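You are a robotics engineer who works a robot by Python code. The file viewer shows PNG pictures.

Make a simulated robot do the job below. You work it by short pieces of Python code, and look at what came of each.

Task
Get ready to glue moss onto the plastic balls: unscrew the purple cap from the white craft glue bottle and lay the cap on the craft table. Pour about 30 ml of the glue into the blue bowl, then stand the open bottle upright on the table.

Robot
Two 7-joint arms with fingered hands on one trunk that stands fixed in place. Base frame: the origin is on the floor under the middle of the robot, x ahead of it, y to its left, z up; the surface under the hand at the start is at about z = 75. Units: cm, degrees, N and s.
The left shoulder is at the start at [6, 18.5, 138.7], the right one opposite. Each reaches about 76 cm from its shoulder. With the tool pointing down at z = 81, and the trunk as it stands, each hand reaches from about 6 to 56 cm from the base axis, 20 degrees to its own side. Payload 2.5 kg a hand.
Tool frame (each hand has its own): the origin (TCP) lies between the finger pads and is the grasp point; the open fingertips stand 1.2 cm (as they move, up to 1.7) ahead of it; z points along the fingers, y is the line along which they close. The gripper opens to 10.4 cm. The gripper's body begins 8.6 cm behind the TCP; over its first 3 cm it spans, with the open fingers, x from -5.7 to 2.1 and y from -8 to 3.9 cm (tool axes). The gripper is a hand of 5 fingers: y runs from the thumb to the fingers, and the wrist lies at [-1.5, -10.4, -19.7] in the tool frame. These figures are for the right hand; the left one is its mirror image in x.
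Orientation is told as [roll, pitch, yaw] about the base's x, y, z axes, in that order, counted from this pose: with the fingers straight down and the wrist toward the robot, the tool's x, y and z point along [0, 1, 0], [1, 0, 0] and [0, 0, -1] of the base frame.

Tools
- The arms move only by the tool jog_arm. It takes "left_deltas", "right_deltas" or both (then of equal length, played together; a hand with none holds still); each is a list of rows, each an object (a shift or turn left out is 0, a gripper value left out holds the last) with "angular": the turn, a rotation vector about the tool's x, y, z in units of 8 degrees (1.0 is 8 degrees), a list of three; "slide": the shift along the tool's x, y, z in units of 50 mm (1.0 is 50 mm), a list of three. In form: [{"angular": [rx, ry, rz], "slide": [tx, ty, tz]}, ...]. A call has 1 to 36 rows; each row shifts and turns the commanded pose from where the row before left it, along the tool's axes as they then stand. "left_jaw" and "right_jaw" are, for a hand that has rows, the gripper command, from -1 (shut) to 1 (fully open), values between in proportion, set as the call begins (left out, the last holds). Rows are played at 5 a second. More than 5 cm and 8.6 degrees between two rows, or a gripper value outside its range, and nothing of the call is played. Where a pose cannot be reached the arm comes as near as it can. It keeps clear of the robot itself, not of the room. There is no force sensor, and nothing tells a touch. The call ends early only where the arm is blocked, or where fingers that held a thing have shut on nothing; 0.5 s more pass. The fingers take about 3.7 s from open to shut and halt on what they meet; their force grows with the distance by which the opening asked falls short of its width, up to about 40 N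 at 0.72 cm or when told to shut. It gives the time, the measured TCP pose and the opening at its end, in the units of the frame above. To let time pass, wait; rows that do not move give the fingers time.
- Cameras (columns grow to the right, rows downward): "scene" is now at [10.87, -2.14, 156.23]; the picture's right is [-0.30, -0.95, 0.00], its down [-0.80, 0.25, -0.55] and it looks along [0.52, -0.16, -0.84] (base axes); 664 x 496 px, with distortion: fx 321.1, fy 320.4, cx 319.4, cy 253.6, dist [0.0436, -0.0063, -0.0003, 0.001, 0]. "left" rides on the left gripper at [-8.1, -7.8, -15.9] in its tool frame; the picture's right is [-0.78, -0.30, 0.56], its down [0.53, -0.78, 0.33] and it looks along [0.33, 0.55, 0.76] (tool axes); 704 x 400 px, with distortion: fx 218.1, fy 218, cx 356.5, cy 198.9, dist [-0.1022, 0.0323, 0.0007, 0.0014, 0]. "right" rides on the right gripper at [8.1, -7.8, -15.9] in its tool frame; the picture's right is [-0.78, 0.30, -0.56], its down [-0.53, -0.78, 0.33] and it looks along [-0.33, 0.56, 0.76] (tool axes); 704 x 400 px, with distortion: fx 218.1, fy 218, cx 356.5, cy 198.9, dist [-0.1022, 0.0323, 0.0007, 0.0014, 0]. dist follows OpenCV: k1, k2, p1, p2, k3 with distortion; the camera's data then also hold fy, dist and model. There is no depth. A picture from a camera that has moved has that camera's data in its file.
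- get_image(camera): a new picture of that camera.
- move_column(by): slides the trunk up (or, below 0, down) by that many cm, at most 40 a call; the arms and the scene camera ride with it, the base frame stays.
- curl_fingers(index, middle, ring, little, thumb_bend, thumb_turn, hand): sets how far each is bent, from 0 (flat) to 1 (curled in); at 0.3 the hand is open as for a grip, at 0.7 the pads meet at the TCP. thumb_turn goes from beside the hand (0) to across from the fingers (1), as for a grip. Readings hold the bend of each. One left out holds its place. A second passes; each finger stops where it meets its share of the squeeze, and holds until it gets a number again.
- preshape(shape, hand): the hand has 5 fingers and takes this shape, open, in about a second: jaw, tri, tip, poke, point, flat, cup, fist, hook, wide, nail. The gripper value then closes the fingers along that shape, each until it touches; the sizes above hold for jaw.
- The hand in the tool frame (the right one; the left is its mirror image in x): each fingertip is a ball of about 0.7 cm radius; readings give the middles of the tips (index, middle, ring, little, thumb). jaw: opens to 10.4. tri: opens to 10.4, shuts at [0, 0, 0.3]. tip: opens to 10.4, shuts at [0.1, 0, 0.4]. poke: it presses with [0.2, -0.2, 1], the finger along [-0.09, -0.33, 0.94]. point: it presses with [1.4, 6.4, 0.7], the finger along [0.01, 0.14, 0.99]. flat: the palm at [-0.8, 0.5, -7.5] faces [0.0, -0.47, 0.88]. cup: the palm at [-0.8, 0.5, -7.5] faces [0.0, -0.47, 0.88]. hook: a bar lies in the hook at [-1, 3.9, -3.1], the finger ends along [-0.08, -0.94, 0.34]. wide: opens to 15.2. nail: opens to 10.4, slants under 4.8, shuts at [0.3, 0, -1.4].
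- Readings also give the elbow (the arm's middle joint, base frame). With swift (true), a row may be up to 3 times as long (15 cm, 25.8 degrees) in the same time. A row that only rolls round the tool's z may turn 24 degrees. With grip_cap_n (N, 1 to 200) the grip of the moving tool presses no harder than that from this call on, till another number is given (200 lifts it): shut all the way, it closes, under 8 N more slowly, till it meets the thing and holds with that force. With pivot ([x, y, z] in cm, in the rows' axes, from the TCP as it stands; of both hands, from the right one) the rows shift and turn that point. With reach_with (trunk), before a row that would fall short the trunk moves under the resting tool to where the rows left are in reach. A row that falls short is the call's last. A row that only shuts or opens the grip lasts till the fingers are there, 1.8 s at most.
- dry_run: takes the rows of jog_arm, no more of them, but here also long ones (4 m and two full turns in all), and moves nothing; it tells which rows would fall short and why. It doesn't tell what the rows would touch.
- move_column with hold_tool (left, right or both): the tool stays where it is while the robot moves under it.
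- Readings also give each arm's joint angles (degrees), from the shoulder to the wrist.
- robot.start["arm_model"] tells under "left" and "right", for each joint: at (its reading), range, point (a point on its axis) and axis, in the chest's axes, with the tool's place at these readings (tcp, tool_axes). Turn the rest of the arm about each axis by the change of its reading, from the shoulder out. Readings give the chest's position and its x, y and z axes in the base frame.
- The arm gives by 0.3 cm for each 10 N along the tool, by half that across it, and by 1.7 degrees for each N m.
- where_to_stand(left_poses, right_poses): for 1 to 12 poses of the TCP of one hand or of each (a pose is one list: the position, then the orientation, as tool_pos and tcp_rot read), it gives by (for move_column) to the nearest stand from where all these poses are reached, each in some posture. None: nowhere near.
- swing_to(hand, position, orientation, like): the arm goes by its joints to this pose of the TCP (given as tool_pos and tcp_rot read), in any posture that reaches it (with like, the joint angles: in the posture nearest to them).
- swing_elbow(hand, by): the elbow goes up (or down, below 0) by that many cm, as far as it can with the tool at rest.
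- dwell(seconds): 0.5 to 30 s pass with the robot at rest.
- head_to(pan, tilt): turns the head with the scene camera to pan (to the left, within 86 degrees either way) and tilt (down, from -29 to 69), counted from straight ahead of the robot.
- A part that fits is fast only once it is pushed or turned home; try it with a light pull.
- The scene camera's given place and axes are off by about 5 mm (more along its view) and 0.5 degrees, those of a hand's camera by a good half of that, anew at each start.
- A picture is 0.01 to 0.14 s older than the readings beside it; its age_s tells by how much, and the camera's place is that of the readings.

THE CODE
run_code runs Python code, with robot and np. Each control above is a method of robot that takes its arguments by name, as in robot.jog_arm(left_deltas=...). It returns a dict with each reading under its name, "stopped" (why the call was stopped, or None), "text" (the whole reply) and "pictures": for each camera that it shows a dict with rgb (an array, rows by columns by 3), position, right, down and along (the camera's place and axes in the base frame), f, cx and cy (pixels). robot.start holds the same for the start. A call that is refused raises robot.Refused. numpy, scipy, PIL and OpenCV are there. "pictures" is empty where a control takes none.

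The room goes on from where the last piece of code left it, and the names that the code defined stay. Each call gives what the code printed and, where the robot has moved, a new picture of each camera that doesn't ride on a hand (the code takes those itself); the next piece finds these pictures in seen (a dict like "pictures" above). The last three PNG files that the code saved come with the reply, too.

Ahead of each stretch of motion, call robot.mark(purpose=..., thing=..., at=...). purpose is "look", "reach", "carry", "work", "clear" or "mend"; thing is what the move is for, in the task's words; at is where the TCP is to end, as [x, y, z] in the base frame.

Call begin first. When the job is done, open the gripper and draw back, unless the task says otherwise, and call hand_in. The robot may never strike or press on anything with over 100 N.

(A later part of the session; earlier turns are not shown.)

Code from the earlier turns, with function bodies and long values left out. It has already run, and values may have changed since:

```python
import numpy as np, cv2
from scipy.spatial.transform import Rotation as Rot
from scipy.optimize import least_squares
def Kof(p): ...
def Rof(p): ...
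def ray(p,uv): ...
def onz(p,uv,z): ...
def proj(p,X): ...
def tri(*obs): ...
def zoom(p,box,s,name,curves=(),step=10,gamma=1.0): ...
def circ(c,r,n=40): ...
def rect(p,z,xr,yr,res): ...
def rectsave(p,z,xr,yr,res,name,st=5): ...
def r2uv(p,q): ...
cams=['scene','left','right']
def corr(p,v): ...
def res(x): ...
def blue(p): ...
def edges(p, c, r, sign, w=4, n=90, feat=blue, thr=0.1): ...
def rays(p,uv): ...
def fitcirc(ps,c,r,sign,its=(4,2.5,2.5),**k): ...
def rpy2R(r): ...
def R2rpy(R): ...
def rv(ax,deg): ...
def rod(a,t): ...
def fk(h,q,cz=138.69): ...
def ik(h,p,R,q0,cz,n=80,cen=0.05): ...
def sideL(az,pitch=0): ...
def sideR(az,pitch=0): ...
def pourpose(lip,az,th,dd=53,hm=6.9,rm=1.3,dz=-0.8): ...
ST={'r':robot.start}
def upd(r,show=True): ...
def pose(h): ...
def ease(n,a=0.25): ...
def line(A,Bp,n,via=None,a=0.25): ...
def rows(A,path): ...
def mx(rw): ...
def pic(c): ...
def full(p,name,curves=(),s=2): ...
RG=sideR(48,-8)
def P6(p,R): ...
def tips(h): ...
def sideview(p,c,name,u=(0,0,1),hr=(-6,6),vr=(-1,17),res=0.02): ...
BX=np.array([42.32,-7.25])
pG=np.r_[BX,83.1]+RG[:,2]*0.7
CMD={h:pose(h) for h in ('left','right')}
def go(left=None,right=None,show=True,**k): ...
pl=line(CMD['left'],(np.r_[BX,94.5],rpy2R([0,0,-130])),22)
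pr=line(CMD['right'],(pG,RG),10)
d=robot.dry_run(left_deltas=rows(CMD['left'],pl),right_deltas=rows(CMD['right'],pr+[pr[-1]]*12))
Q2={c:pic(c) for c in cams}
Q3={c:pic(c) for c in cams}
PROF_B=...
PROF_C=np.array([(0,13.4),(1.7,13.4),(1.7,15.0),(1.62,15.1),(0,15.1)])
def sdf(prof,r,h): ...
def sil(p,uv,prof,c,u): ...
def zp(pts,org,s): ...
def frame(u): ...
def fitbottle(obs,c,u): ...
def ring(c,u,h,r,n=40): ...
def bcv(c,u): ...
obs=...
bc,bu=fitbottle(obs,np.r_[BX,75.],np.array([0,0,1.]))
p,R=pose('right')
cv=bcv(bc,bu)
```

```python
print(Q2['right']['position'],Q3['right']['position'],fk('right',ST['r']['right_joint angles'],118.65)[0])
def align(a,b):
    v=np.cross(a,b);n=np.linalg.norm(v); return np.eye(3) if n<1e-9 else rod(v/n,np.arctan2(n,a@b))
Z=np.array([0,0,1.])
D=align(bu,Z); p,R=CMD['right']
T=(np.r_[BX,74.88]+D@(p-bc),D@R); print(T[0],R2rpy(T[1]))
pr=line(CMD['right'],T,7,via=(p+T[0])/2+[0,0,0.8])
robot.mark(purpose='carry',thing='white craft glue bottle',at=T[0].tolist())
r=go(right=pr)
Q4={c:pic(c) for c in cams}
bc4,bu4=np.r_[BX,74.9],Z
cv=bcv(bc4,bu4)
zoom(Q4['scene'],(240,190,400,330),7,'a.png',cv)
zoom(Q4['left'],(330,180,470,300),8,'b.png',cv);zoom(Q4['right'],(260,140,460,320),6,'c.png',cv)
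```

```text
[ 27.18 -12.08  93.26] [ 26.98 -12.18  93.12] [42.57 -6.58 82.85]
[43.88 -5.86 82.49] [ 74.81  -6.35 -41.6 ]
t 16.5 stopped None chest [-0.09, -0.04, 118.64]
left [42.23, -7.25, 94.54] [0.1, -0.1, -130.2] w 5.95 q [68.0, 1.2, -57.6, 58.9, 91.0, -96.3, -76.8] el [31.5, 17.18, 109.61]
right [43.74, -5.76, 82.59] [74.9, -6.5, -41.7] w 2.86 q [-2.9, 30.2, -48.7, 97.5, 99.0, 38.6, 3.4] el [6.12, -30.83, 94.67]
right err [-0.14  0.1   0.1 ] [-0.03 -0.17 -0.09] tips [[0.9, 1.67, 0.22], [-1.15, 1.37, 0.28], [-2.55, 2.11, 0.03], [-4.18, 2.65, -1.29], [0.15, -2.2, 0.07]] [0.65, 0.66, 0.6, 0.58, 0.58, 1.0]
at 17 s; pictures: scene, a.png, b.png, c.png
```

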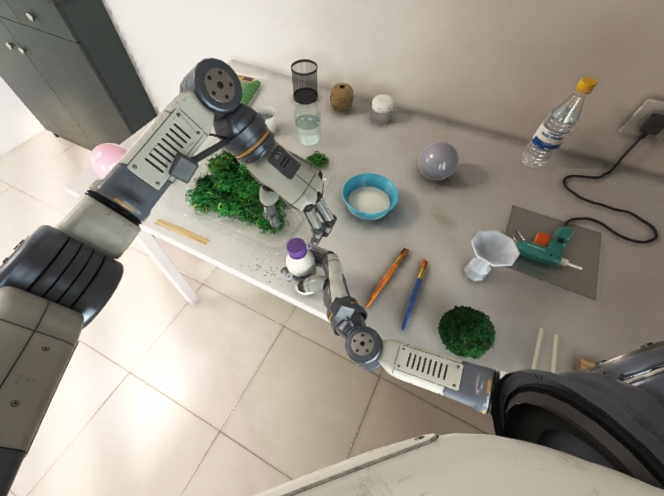

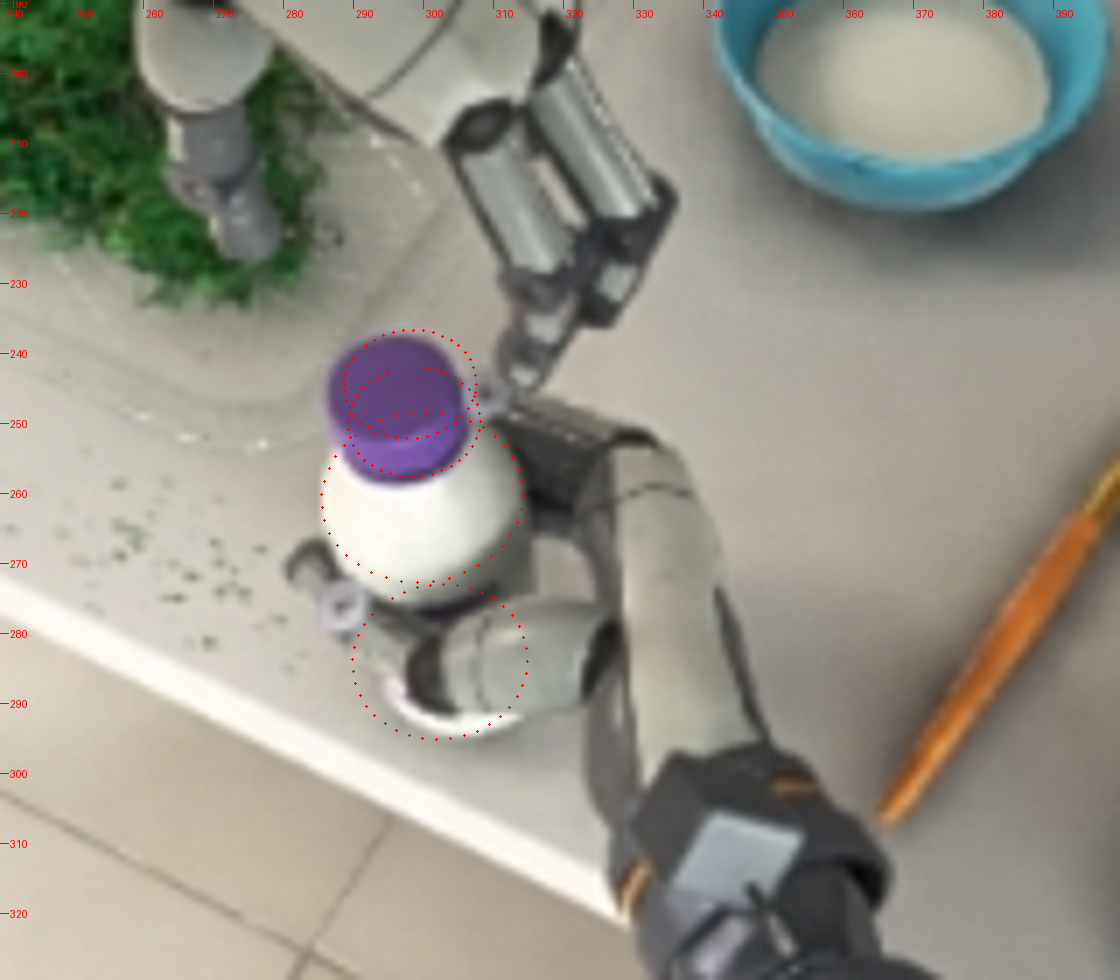

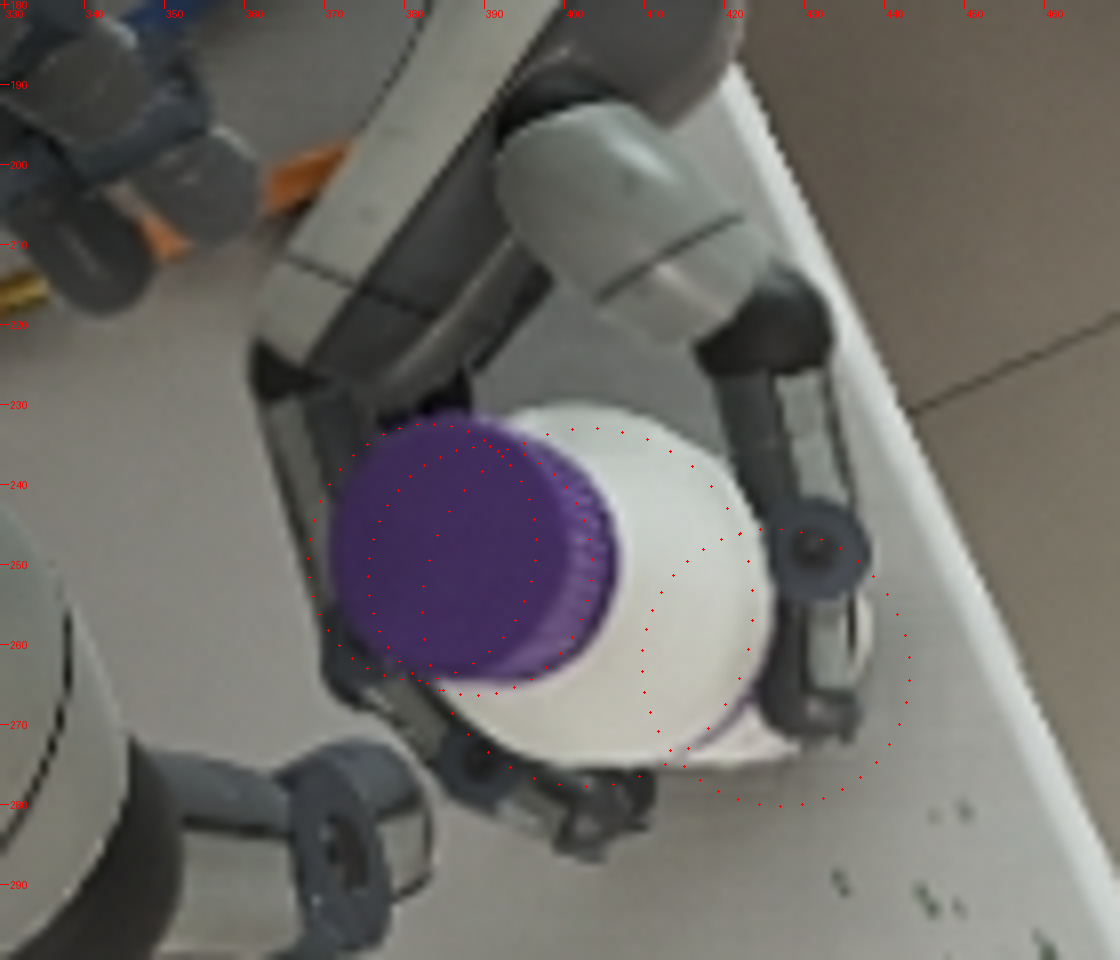

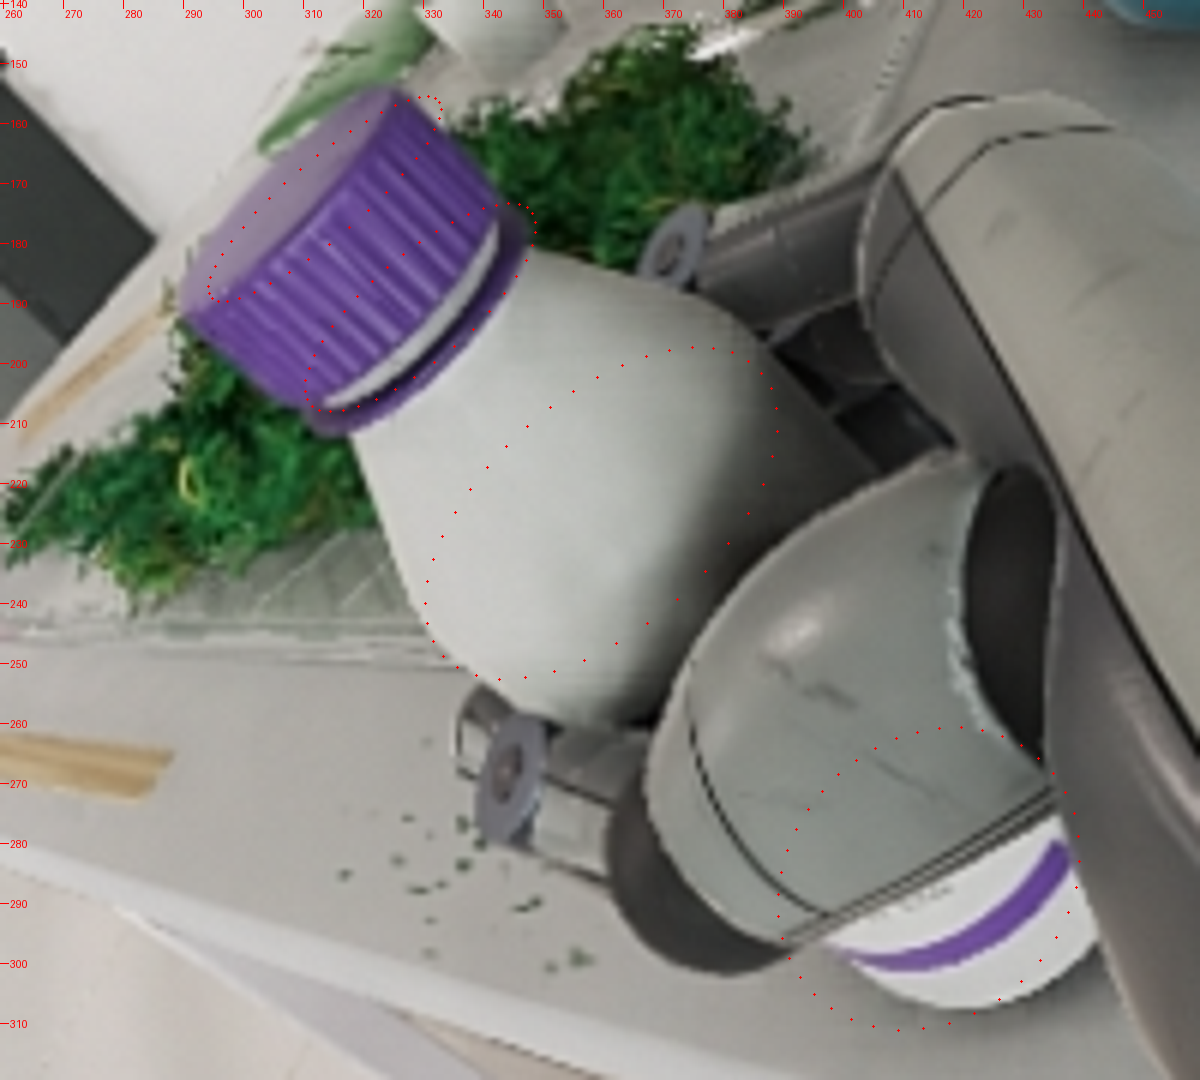

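```python
obs=[(Q4['right'],zp([(181,305),(205,245),(275,165),(340,110),(393,87),(450,140),(492,195),(240,365),(290,402)],(260,140),6),PROF_C),
(Q4['right'],zp([(362,465),(390,545),(425,630),(580,258),(700,295),(780,355),(860,445),(860,970),(960,1009),(1030,995),(1085,952)],(260,140),6),PROF_B),
(Q4['left'],zp([(328,555),(355,462),(445,409),(360,632),(440,678),(520,425),(490,683)],(330,180),8),PROF_C),
(Q4['left'],zp([(590,403),(680,428),(735,475),(470,722),(530,757),(620,768),(770,760),(872,630)],(330,180),8),PROF_B),
(Q4['scene'],zp([(328,390),(350,347),(398,333),(450,360),(464,405),(336,435)],(240,190),7),PROF_C),
(Q4['scene'],zp([(321,520),(333,468),(522,490),(533,570),(400,715),(460,737),(505,726)],(240,190),7),PROF_B)]
bc,bu=fitbottle(obs,np.r_[BX,75.],Z)
p,R=pose('right');print(bc,bu.round(3).tolist(),np.degrees(np.arccos(bu[2])),'in tool',R.T@(bc+8*bu-p),R.T@bu,'lowest',ring(bc,bu,0,2.5)[:,2].min(),'captop',bc+15.1*bu)
cv=bcv(bc,bu)
zoom(Q4['scene'],(240,190,400,330),7,'a.png',cv)
zoom(Q4['left'],(330,180,470,300),8,'b.png',cv);zoom(Q4['right'],(260,140,460,320),6,'c.png',cv)
```

```text
fit rms 0.115
[41.92 -8.2  75.27] [0.012, 0.086, 0.996] 4.999890891363431 in tool [-0.01 -0.05 -2.54] [ 0.98  0.06 -0.19] lowest 75.04768627169234 captop [42.1  -6.9  90.31]
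at 17 s; pictures: a.png, b.png, c.png
```

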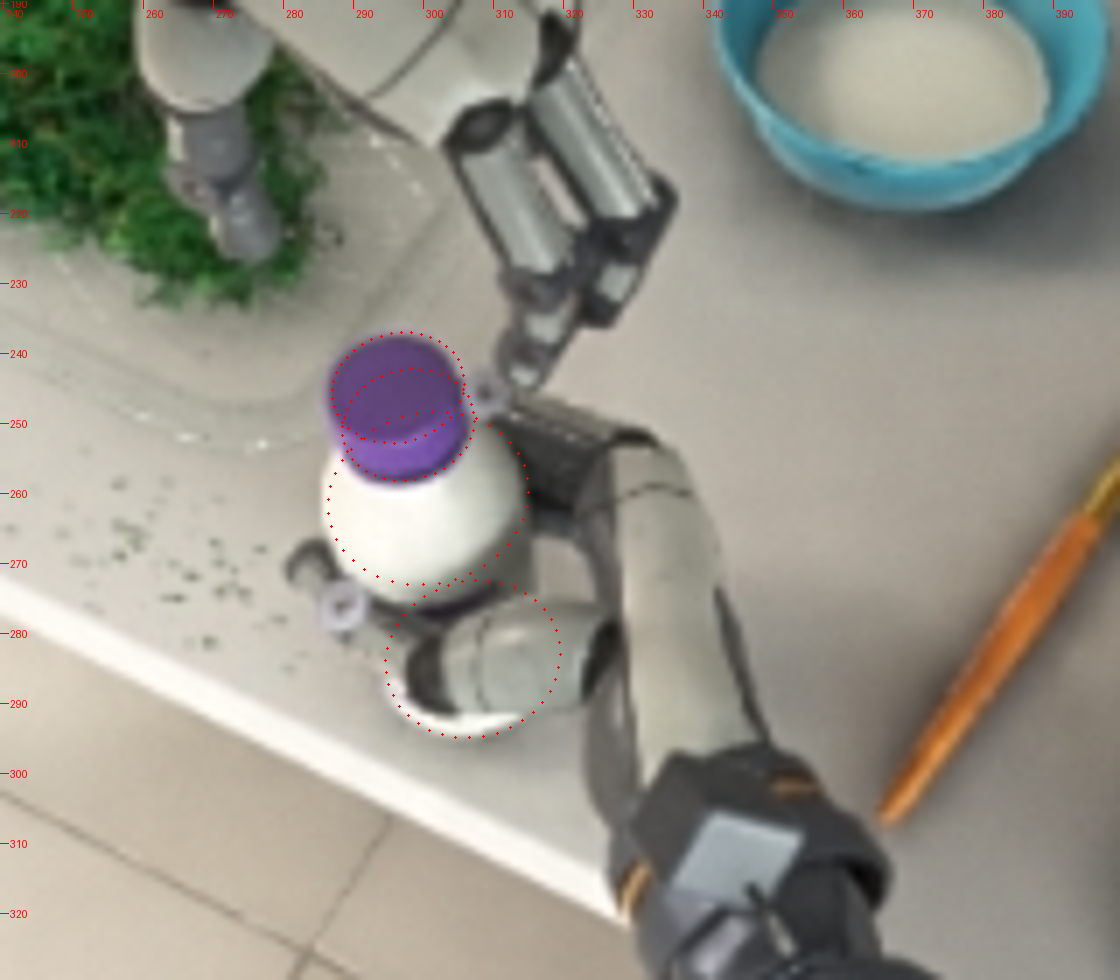

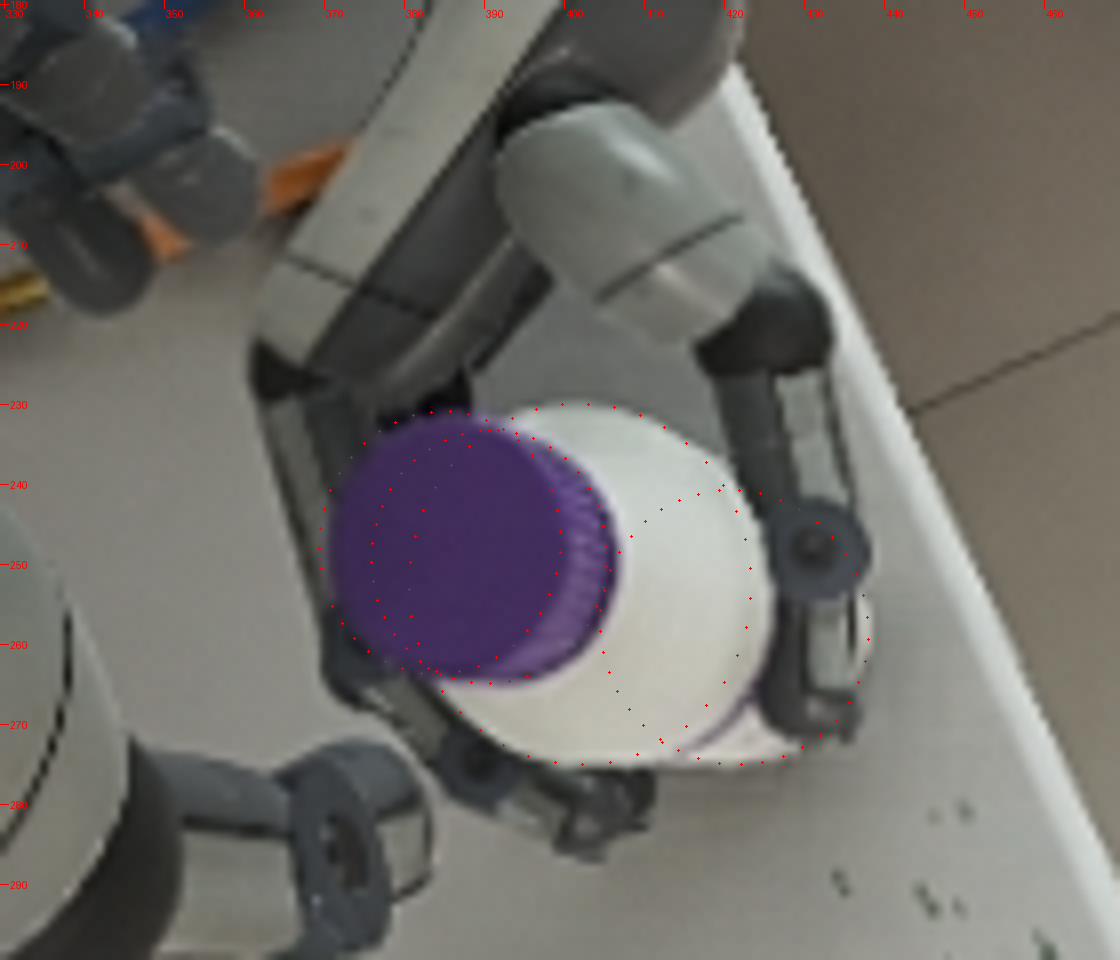

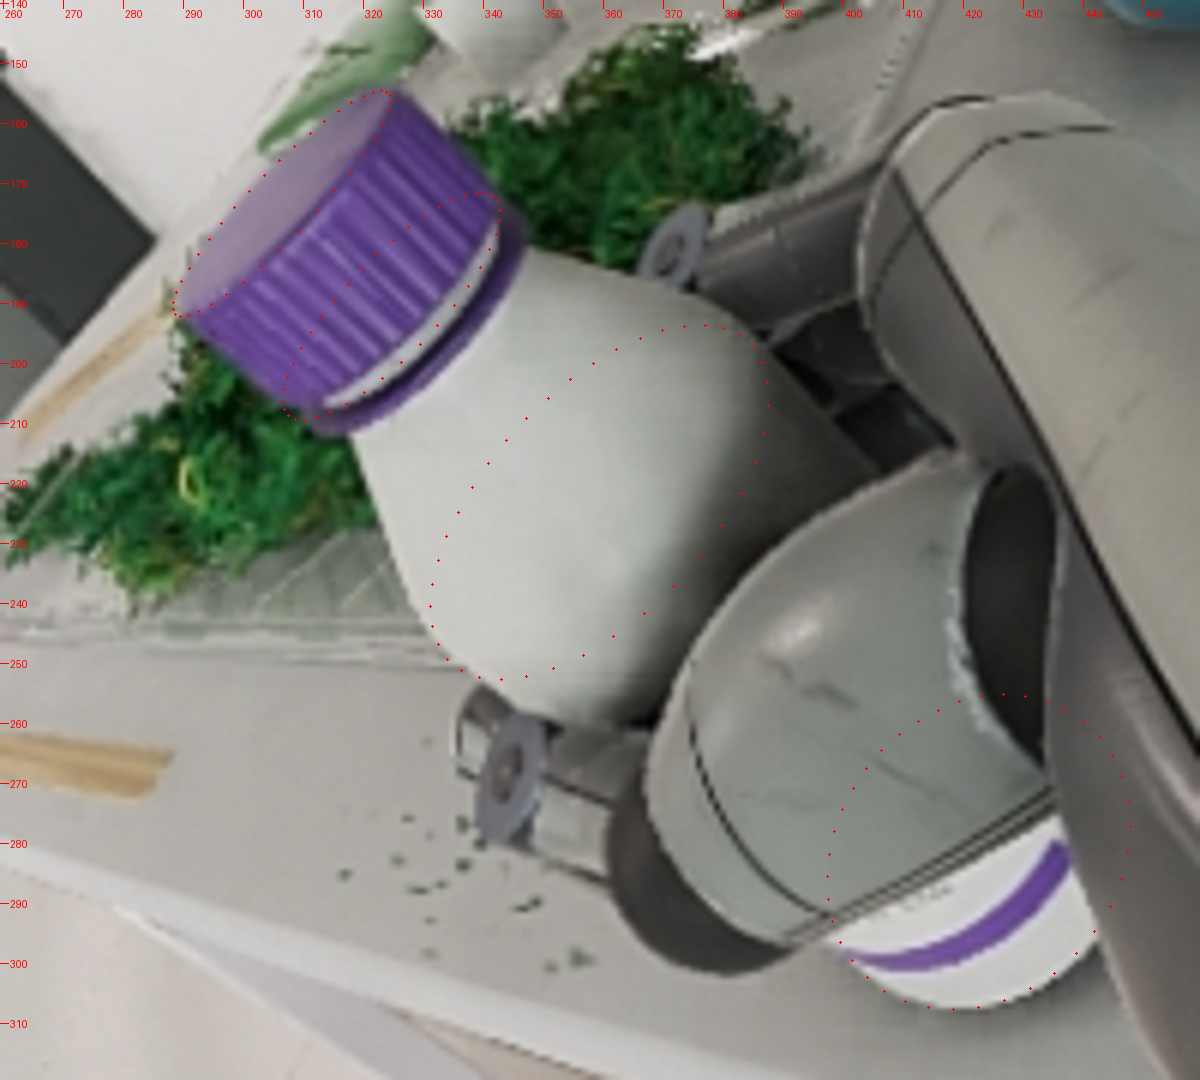

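```python
D=align(bu,Z); p,R=CMD['right']; BX=bc[:2].copy()
T=(np.r_[BX,74.93]+D@(p-bc),D@R); print(T[0],R2rpy(T[1]))
pr=line(CMD['right'],T,5)
TL=(np.r_[BX+[-.05,0.03],89.6],CMD['left'][1])
pl=line(CMD['left'],TL,8,via=np.r_[BX,93])
robot.mark(purpose='reach',thing='purple cap',at=TL[0].tolist())
r=go(pl,pr)
Q5={c:pic(c) for c in cams}
cv=bcv(np.r_[BX,75],Z)
def three(Q,cv):
    zoom(Q['scene'],(240,190,400,330),7,'a.png',cv)
    zoom(Q['left'],(320,190,460,310),8,'b.png',cv);zoom(Q['right'],(250,110,460,320),5,'c.png',cv)
three(Q5,cv+[tips('left')])
```

```text
[43.8  -6.49 82.35] [ 78.96  -3.54 -41.96]
t 18.6 stopped None chest [-0.1, -0.04, 118.63]
left [41.91, -8.22, 89.53] [0.1, -0.1, -130.3] w 5.95 q [63.4, -0.6, -59.7, 55.0, 87.7, -91.8, -81.4] el [30.72, 16.46, 107.69]
right [44.11, -6.65, 82.87] [78.6, -4.7, -41.9] w 2.96 q [-2.5, 31.3, -48.9, 95.7, 93.9, 38.5, 13.2] el [6.27, -30.93, 95.1]
left err [ 0.04 -0.05 -0.07] [-0.14 -0.01 -0.3 ] tips [[-0.85, 3.71, 0.43], [0.87, 3.71, 0.46], [2.48, -0.69, -5.63], [3.64, -0.77, -6.11], [-0.06, -3.77, 0.3]] [0.47, 0.47, 0.95, 0.96, 0.47, 1.0]
right err [ 0.31 -0.16  0.52] [-1.04 -0.62  0.03] tips [[0.4, 1.58, 0.21], [-0.94, 1.35, 0.21], [-2.7, 1.87, -0.04], [-4.27, 2.39, -1.21], [0.22, -2.21, 0.0]] [0.66, 0.67, 0.62, 0.59, 0.56, 1.0]
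at 19 s; pictures: scene, a.png, b.png, c.png
```

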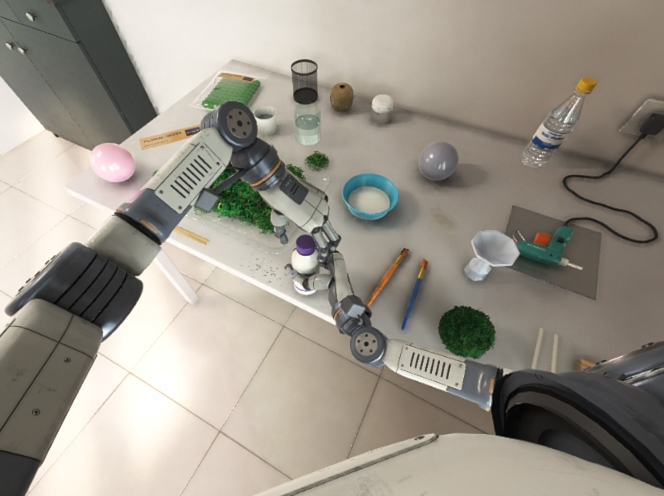

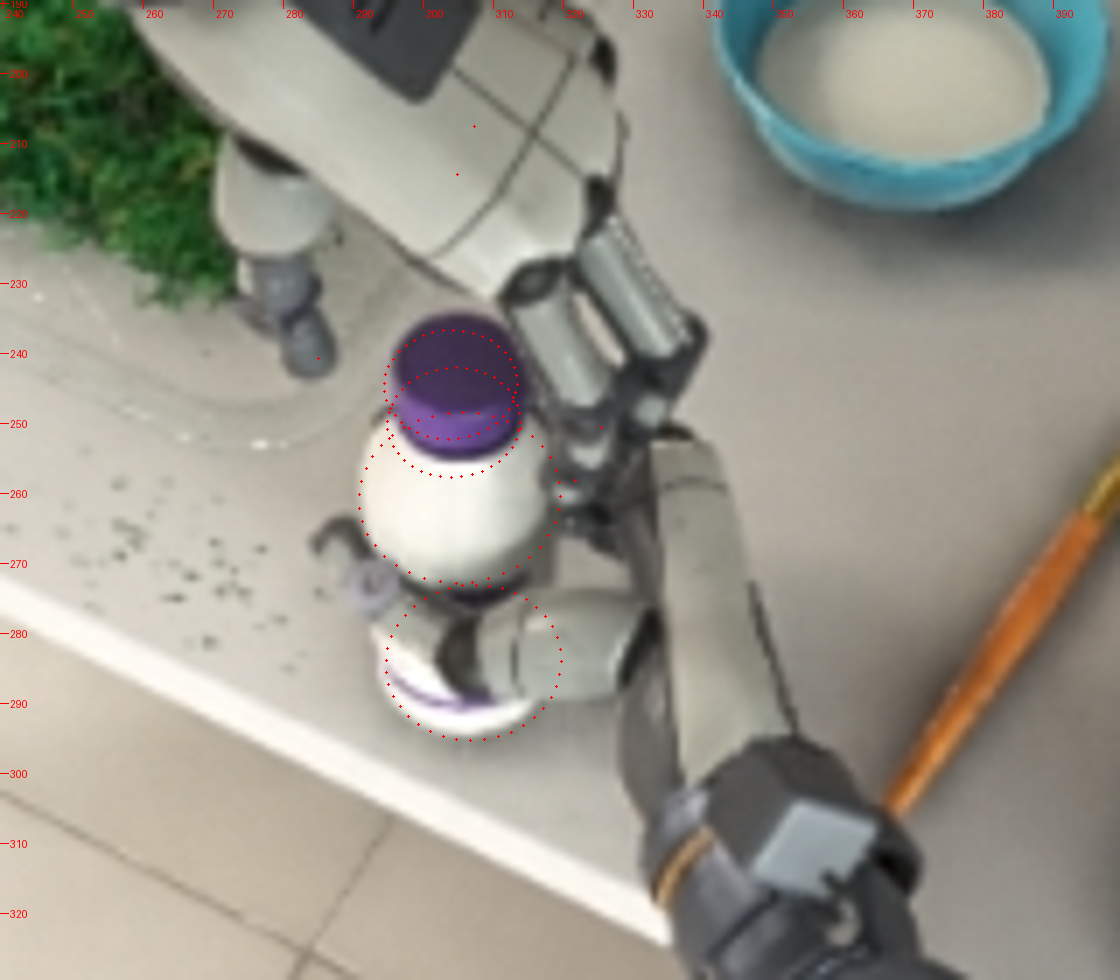

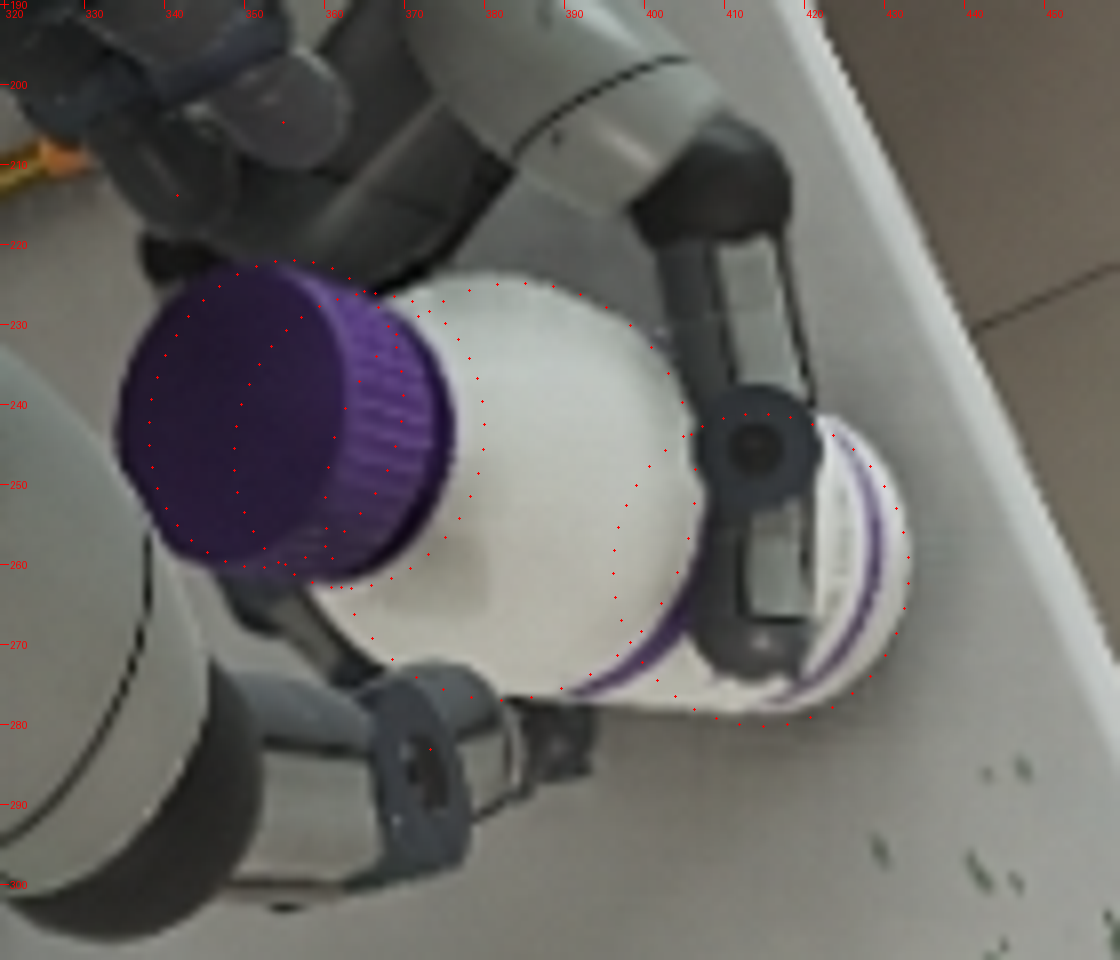

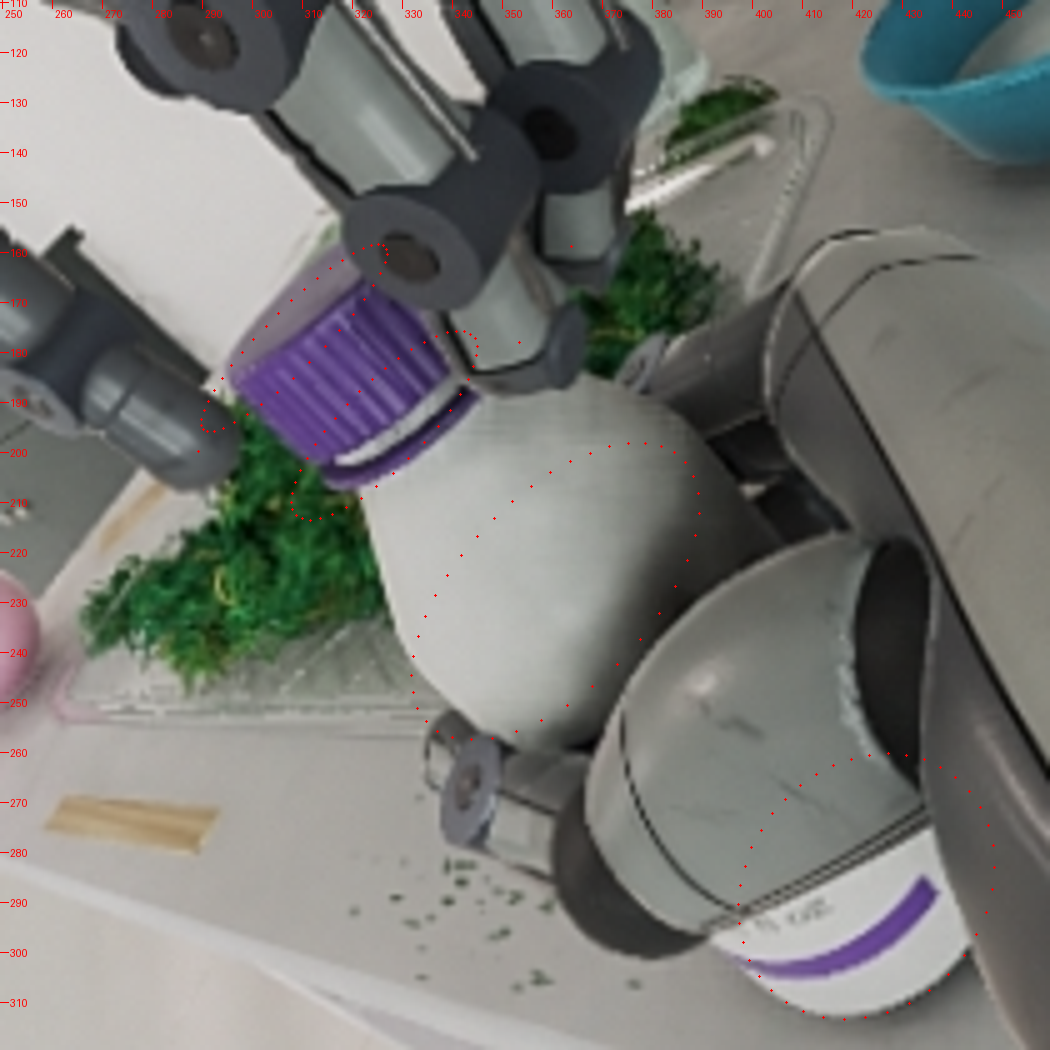

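```python
obs=[(Q5['right'],zp([(226,372),(250,328),(300,272),(335,243),(262,418),(305,455)],(250,110),5),PROF_C),
(Q5['right'],zp([(368,520),(385,585),(410,660),(690,430),(765,520),(740,975),(845,1017),(900,1005),(955,965)],(250,110),5),PROF_B),
(Q5['left'],zp([(115,432),(135,355),(190,290),(262,261),(335,278),(165,545),(220,572),(290,582)],(320,190),8),PROF_C),
(Q5['left'],zp([(490,270),(580,290),(640,328),(365,652),(620,705),(760,713),(850,680),(911,560),(880,450),(835,415)],(320,190),8),PROF_B),
(Q5['scene'],zp([(394,365),(412,328),(460,312),(505,330),(393,405)],(240,190),7),PROF_C),
(Q5['scene'],zp([(358,495),(372,432),(378,660),(405,715),(465,737),(515,722),(555,570)],(240,190),7),PROF_B)]
bc,bu=fitbottle(obs,np.r_[BX,75.],Z)
p,R=pose('right');print(bc,bu.round(3).tolist(),np.degrees(np.arccos(bu[2])),'in tool',R.T@(bc+8*bu-p),R.T@bu,'lowest',ring(bc,bu,0,2.5)[:,2].min(),'captop',bc+15.1*bu)
three(Q5,bcv(bc,bu))
```

```text
fit rms 0.138
[41.71 -8.15 75.24] [0.029, -0.033, 0.999] 2.512677840436682 in tool [-0.15 -0.41 -2.78] [ 0.97  0.13 -0.2 ] lowest 75.13357943060005 captop [42.14 -8.64 90.33]
at 19 s; pictures: a.png, b.png, c.png
```

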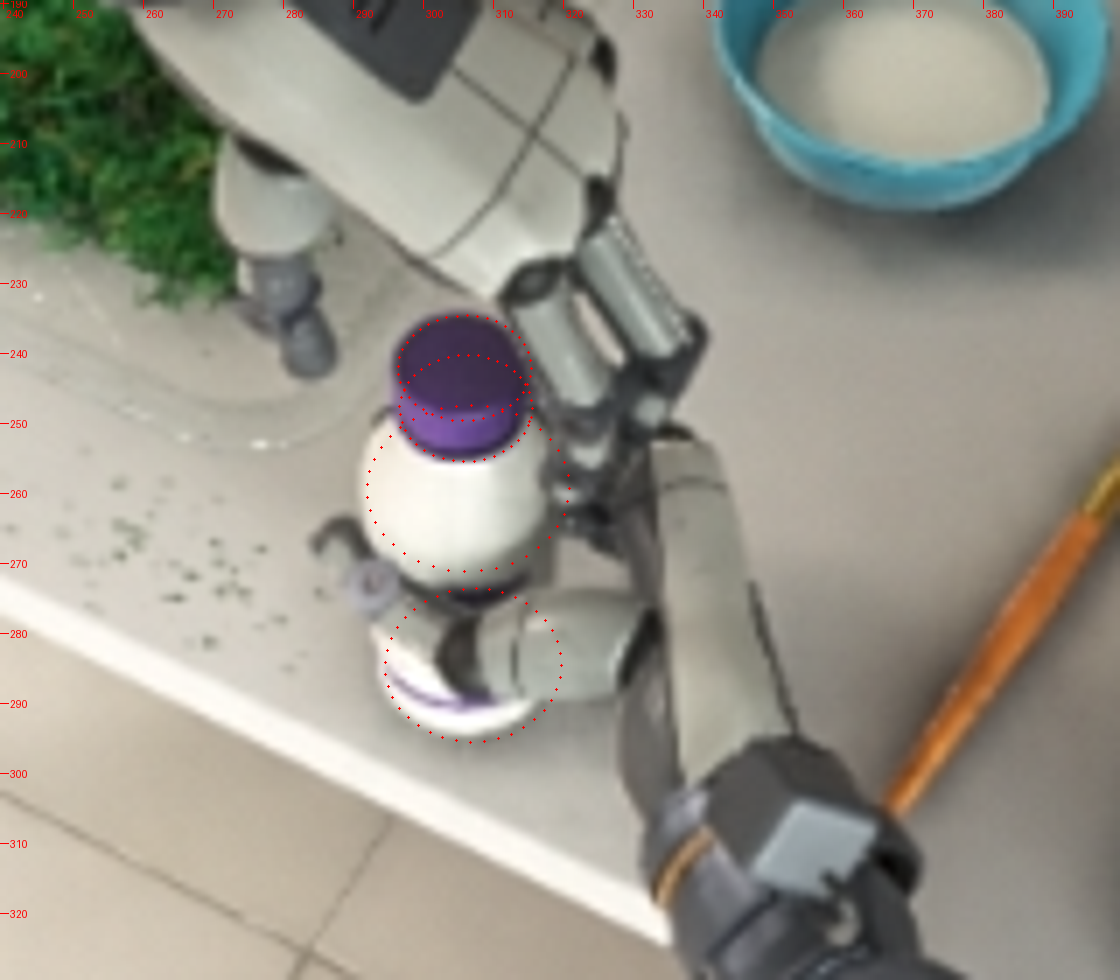

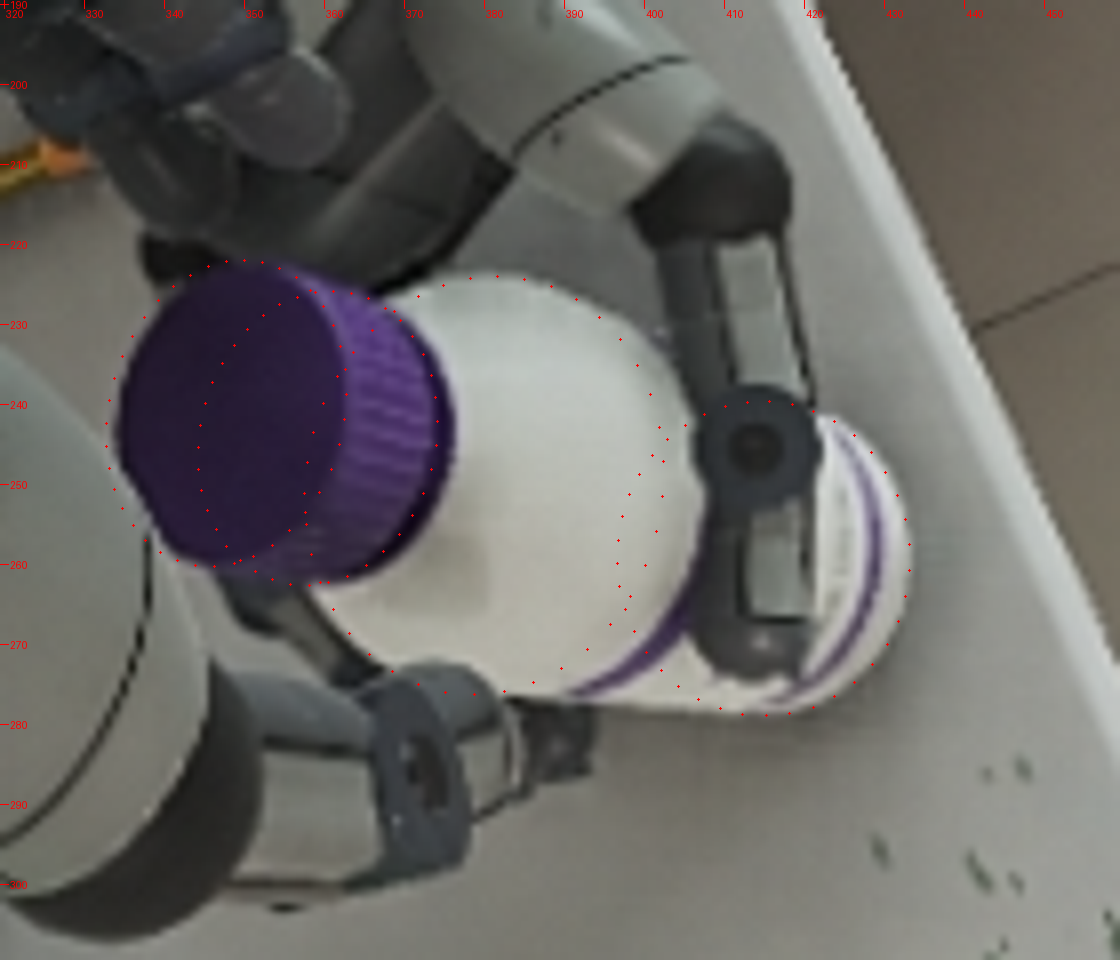

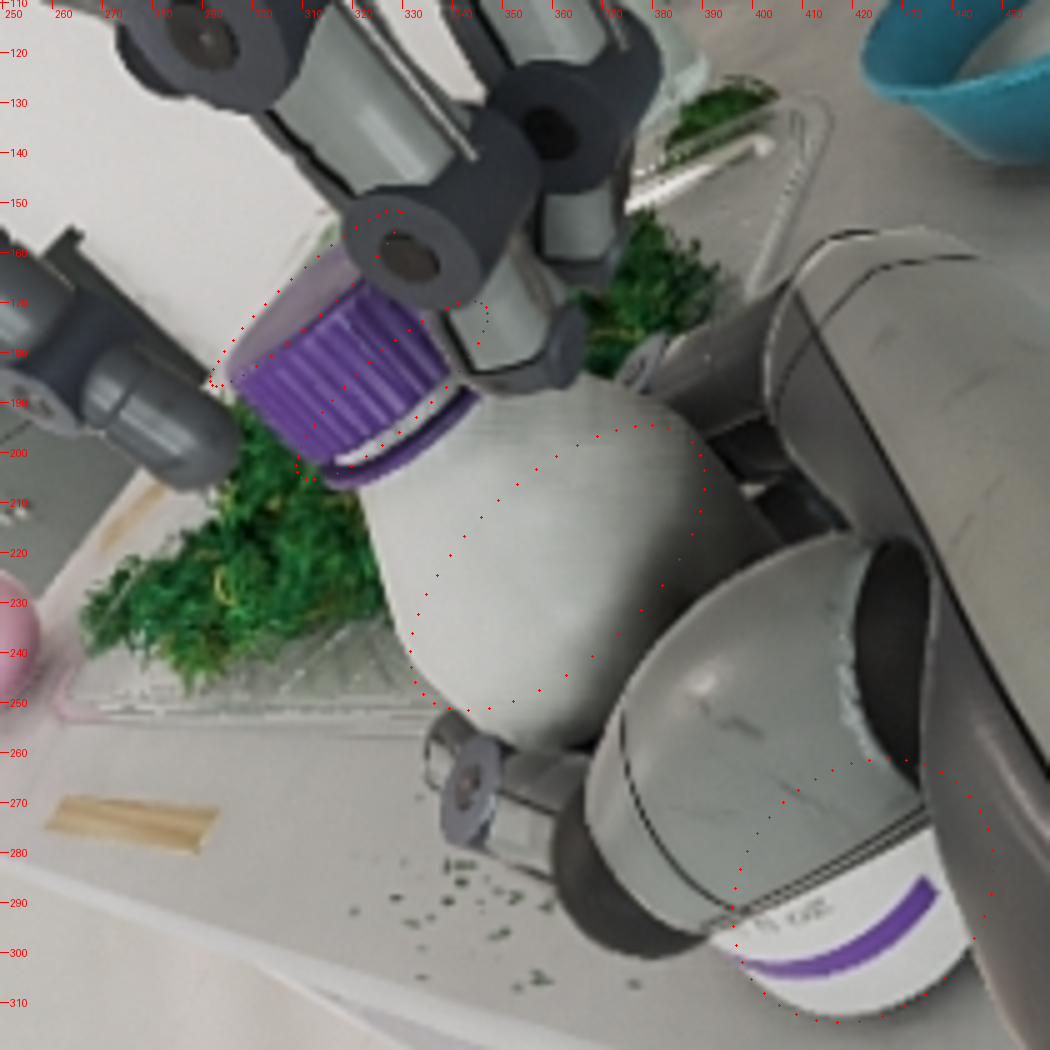

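```python
p,R=CMD['right'];pr=line(CMD['right'],(p+[0,0,0.3],R),2)
CX=np.array([41.95,-8.4]);TL=(np.r_[CX,89.65],CMD['left'][1])
robot.mark(purpose='reach',thing='purple cap',at=TL[0].tolist())
r=go(line(CMD['left'],TL,2)+[TL]*4,pr,left_jaw=-1)
Q6={c:pic(c) for c in cams}
three(Q6,bcv(np.r_[41.8,-8.2,75.05],Z)+[tips('left')])
```

```text
t 20.2 stopped None chest [-0.08, -0.04, 118.63]
left [41.98, -8.39, 89.64] [0.1, -0.1, -130.2] w 2.52 q [63.7, -1.0, -59.7, 54.4, 87.7, -91.8, -81.5] el [30.57, 16.31, 107.66]
right [43.93, -6.45, 82.97] [78.9, -4.5, -41.9] w 2.96 q [-2.7, 31.2, -48.9, 95.8, 93.9, 38.6, 13.2] el [6.33, -31.41, 94.76]
left err [ 0.03  0.01 -0.01] [-0.14 -0.01 -0.2 ] tips [[-0.92, 1.74, 0.37], [0.92, 2.07, 0.4], [2.48, -0.69, -5.63], [3.79, -0.88, -6.31], [-0.12, -2.13, 0.3]] [0.62, 0.59, 0.96, 0.97, 0.6, 1.0]
right err [0.13 0.04 0.32] [-0.69 -0.67  0.05] tips [[0.4, 1.58, 0.21], [-0.94, 1.35, 0.21], [-2.7, 1.87, -0.04], [-4.27, 2.39, -1.21], [0.07, -2.2, -0.02]] [0.66, 0.67, 0.61, 0.59, 0.57, 1.0]
at 20 s; pictures: scene, a.png, b.png, c.png
```

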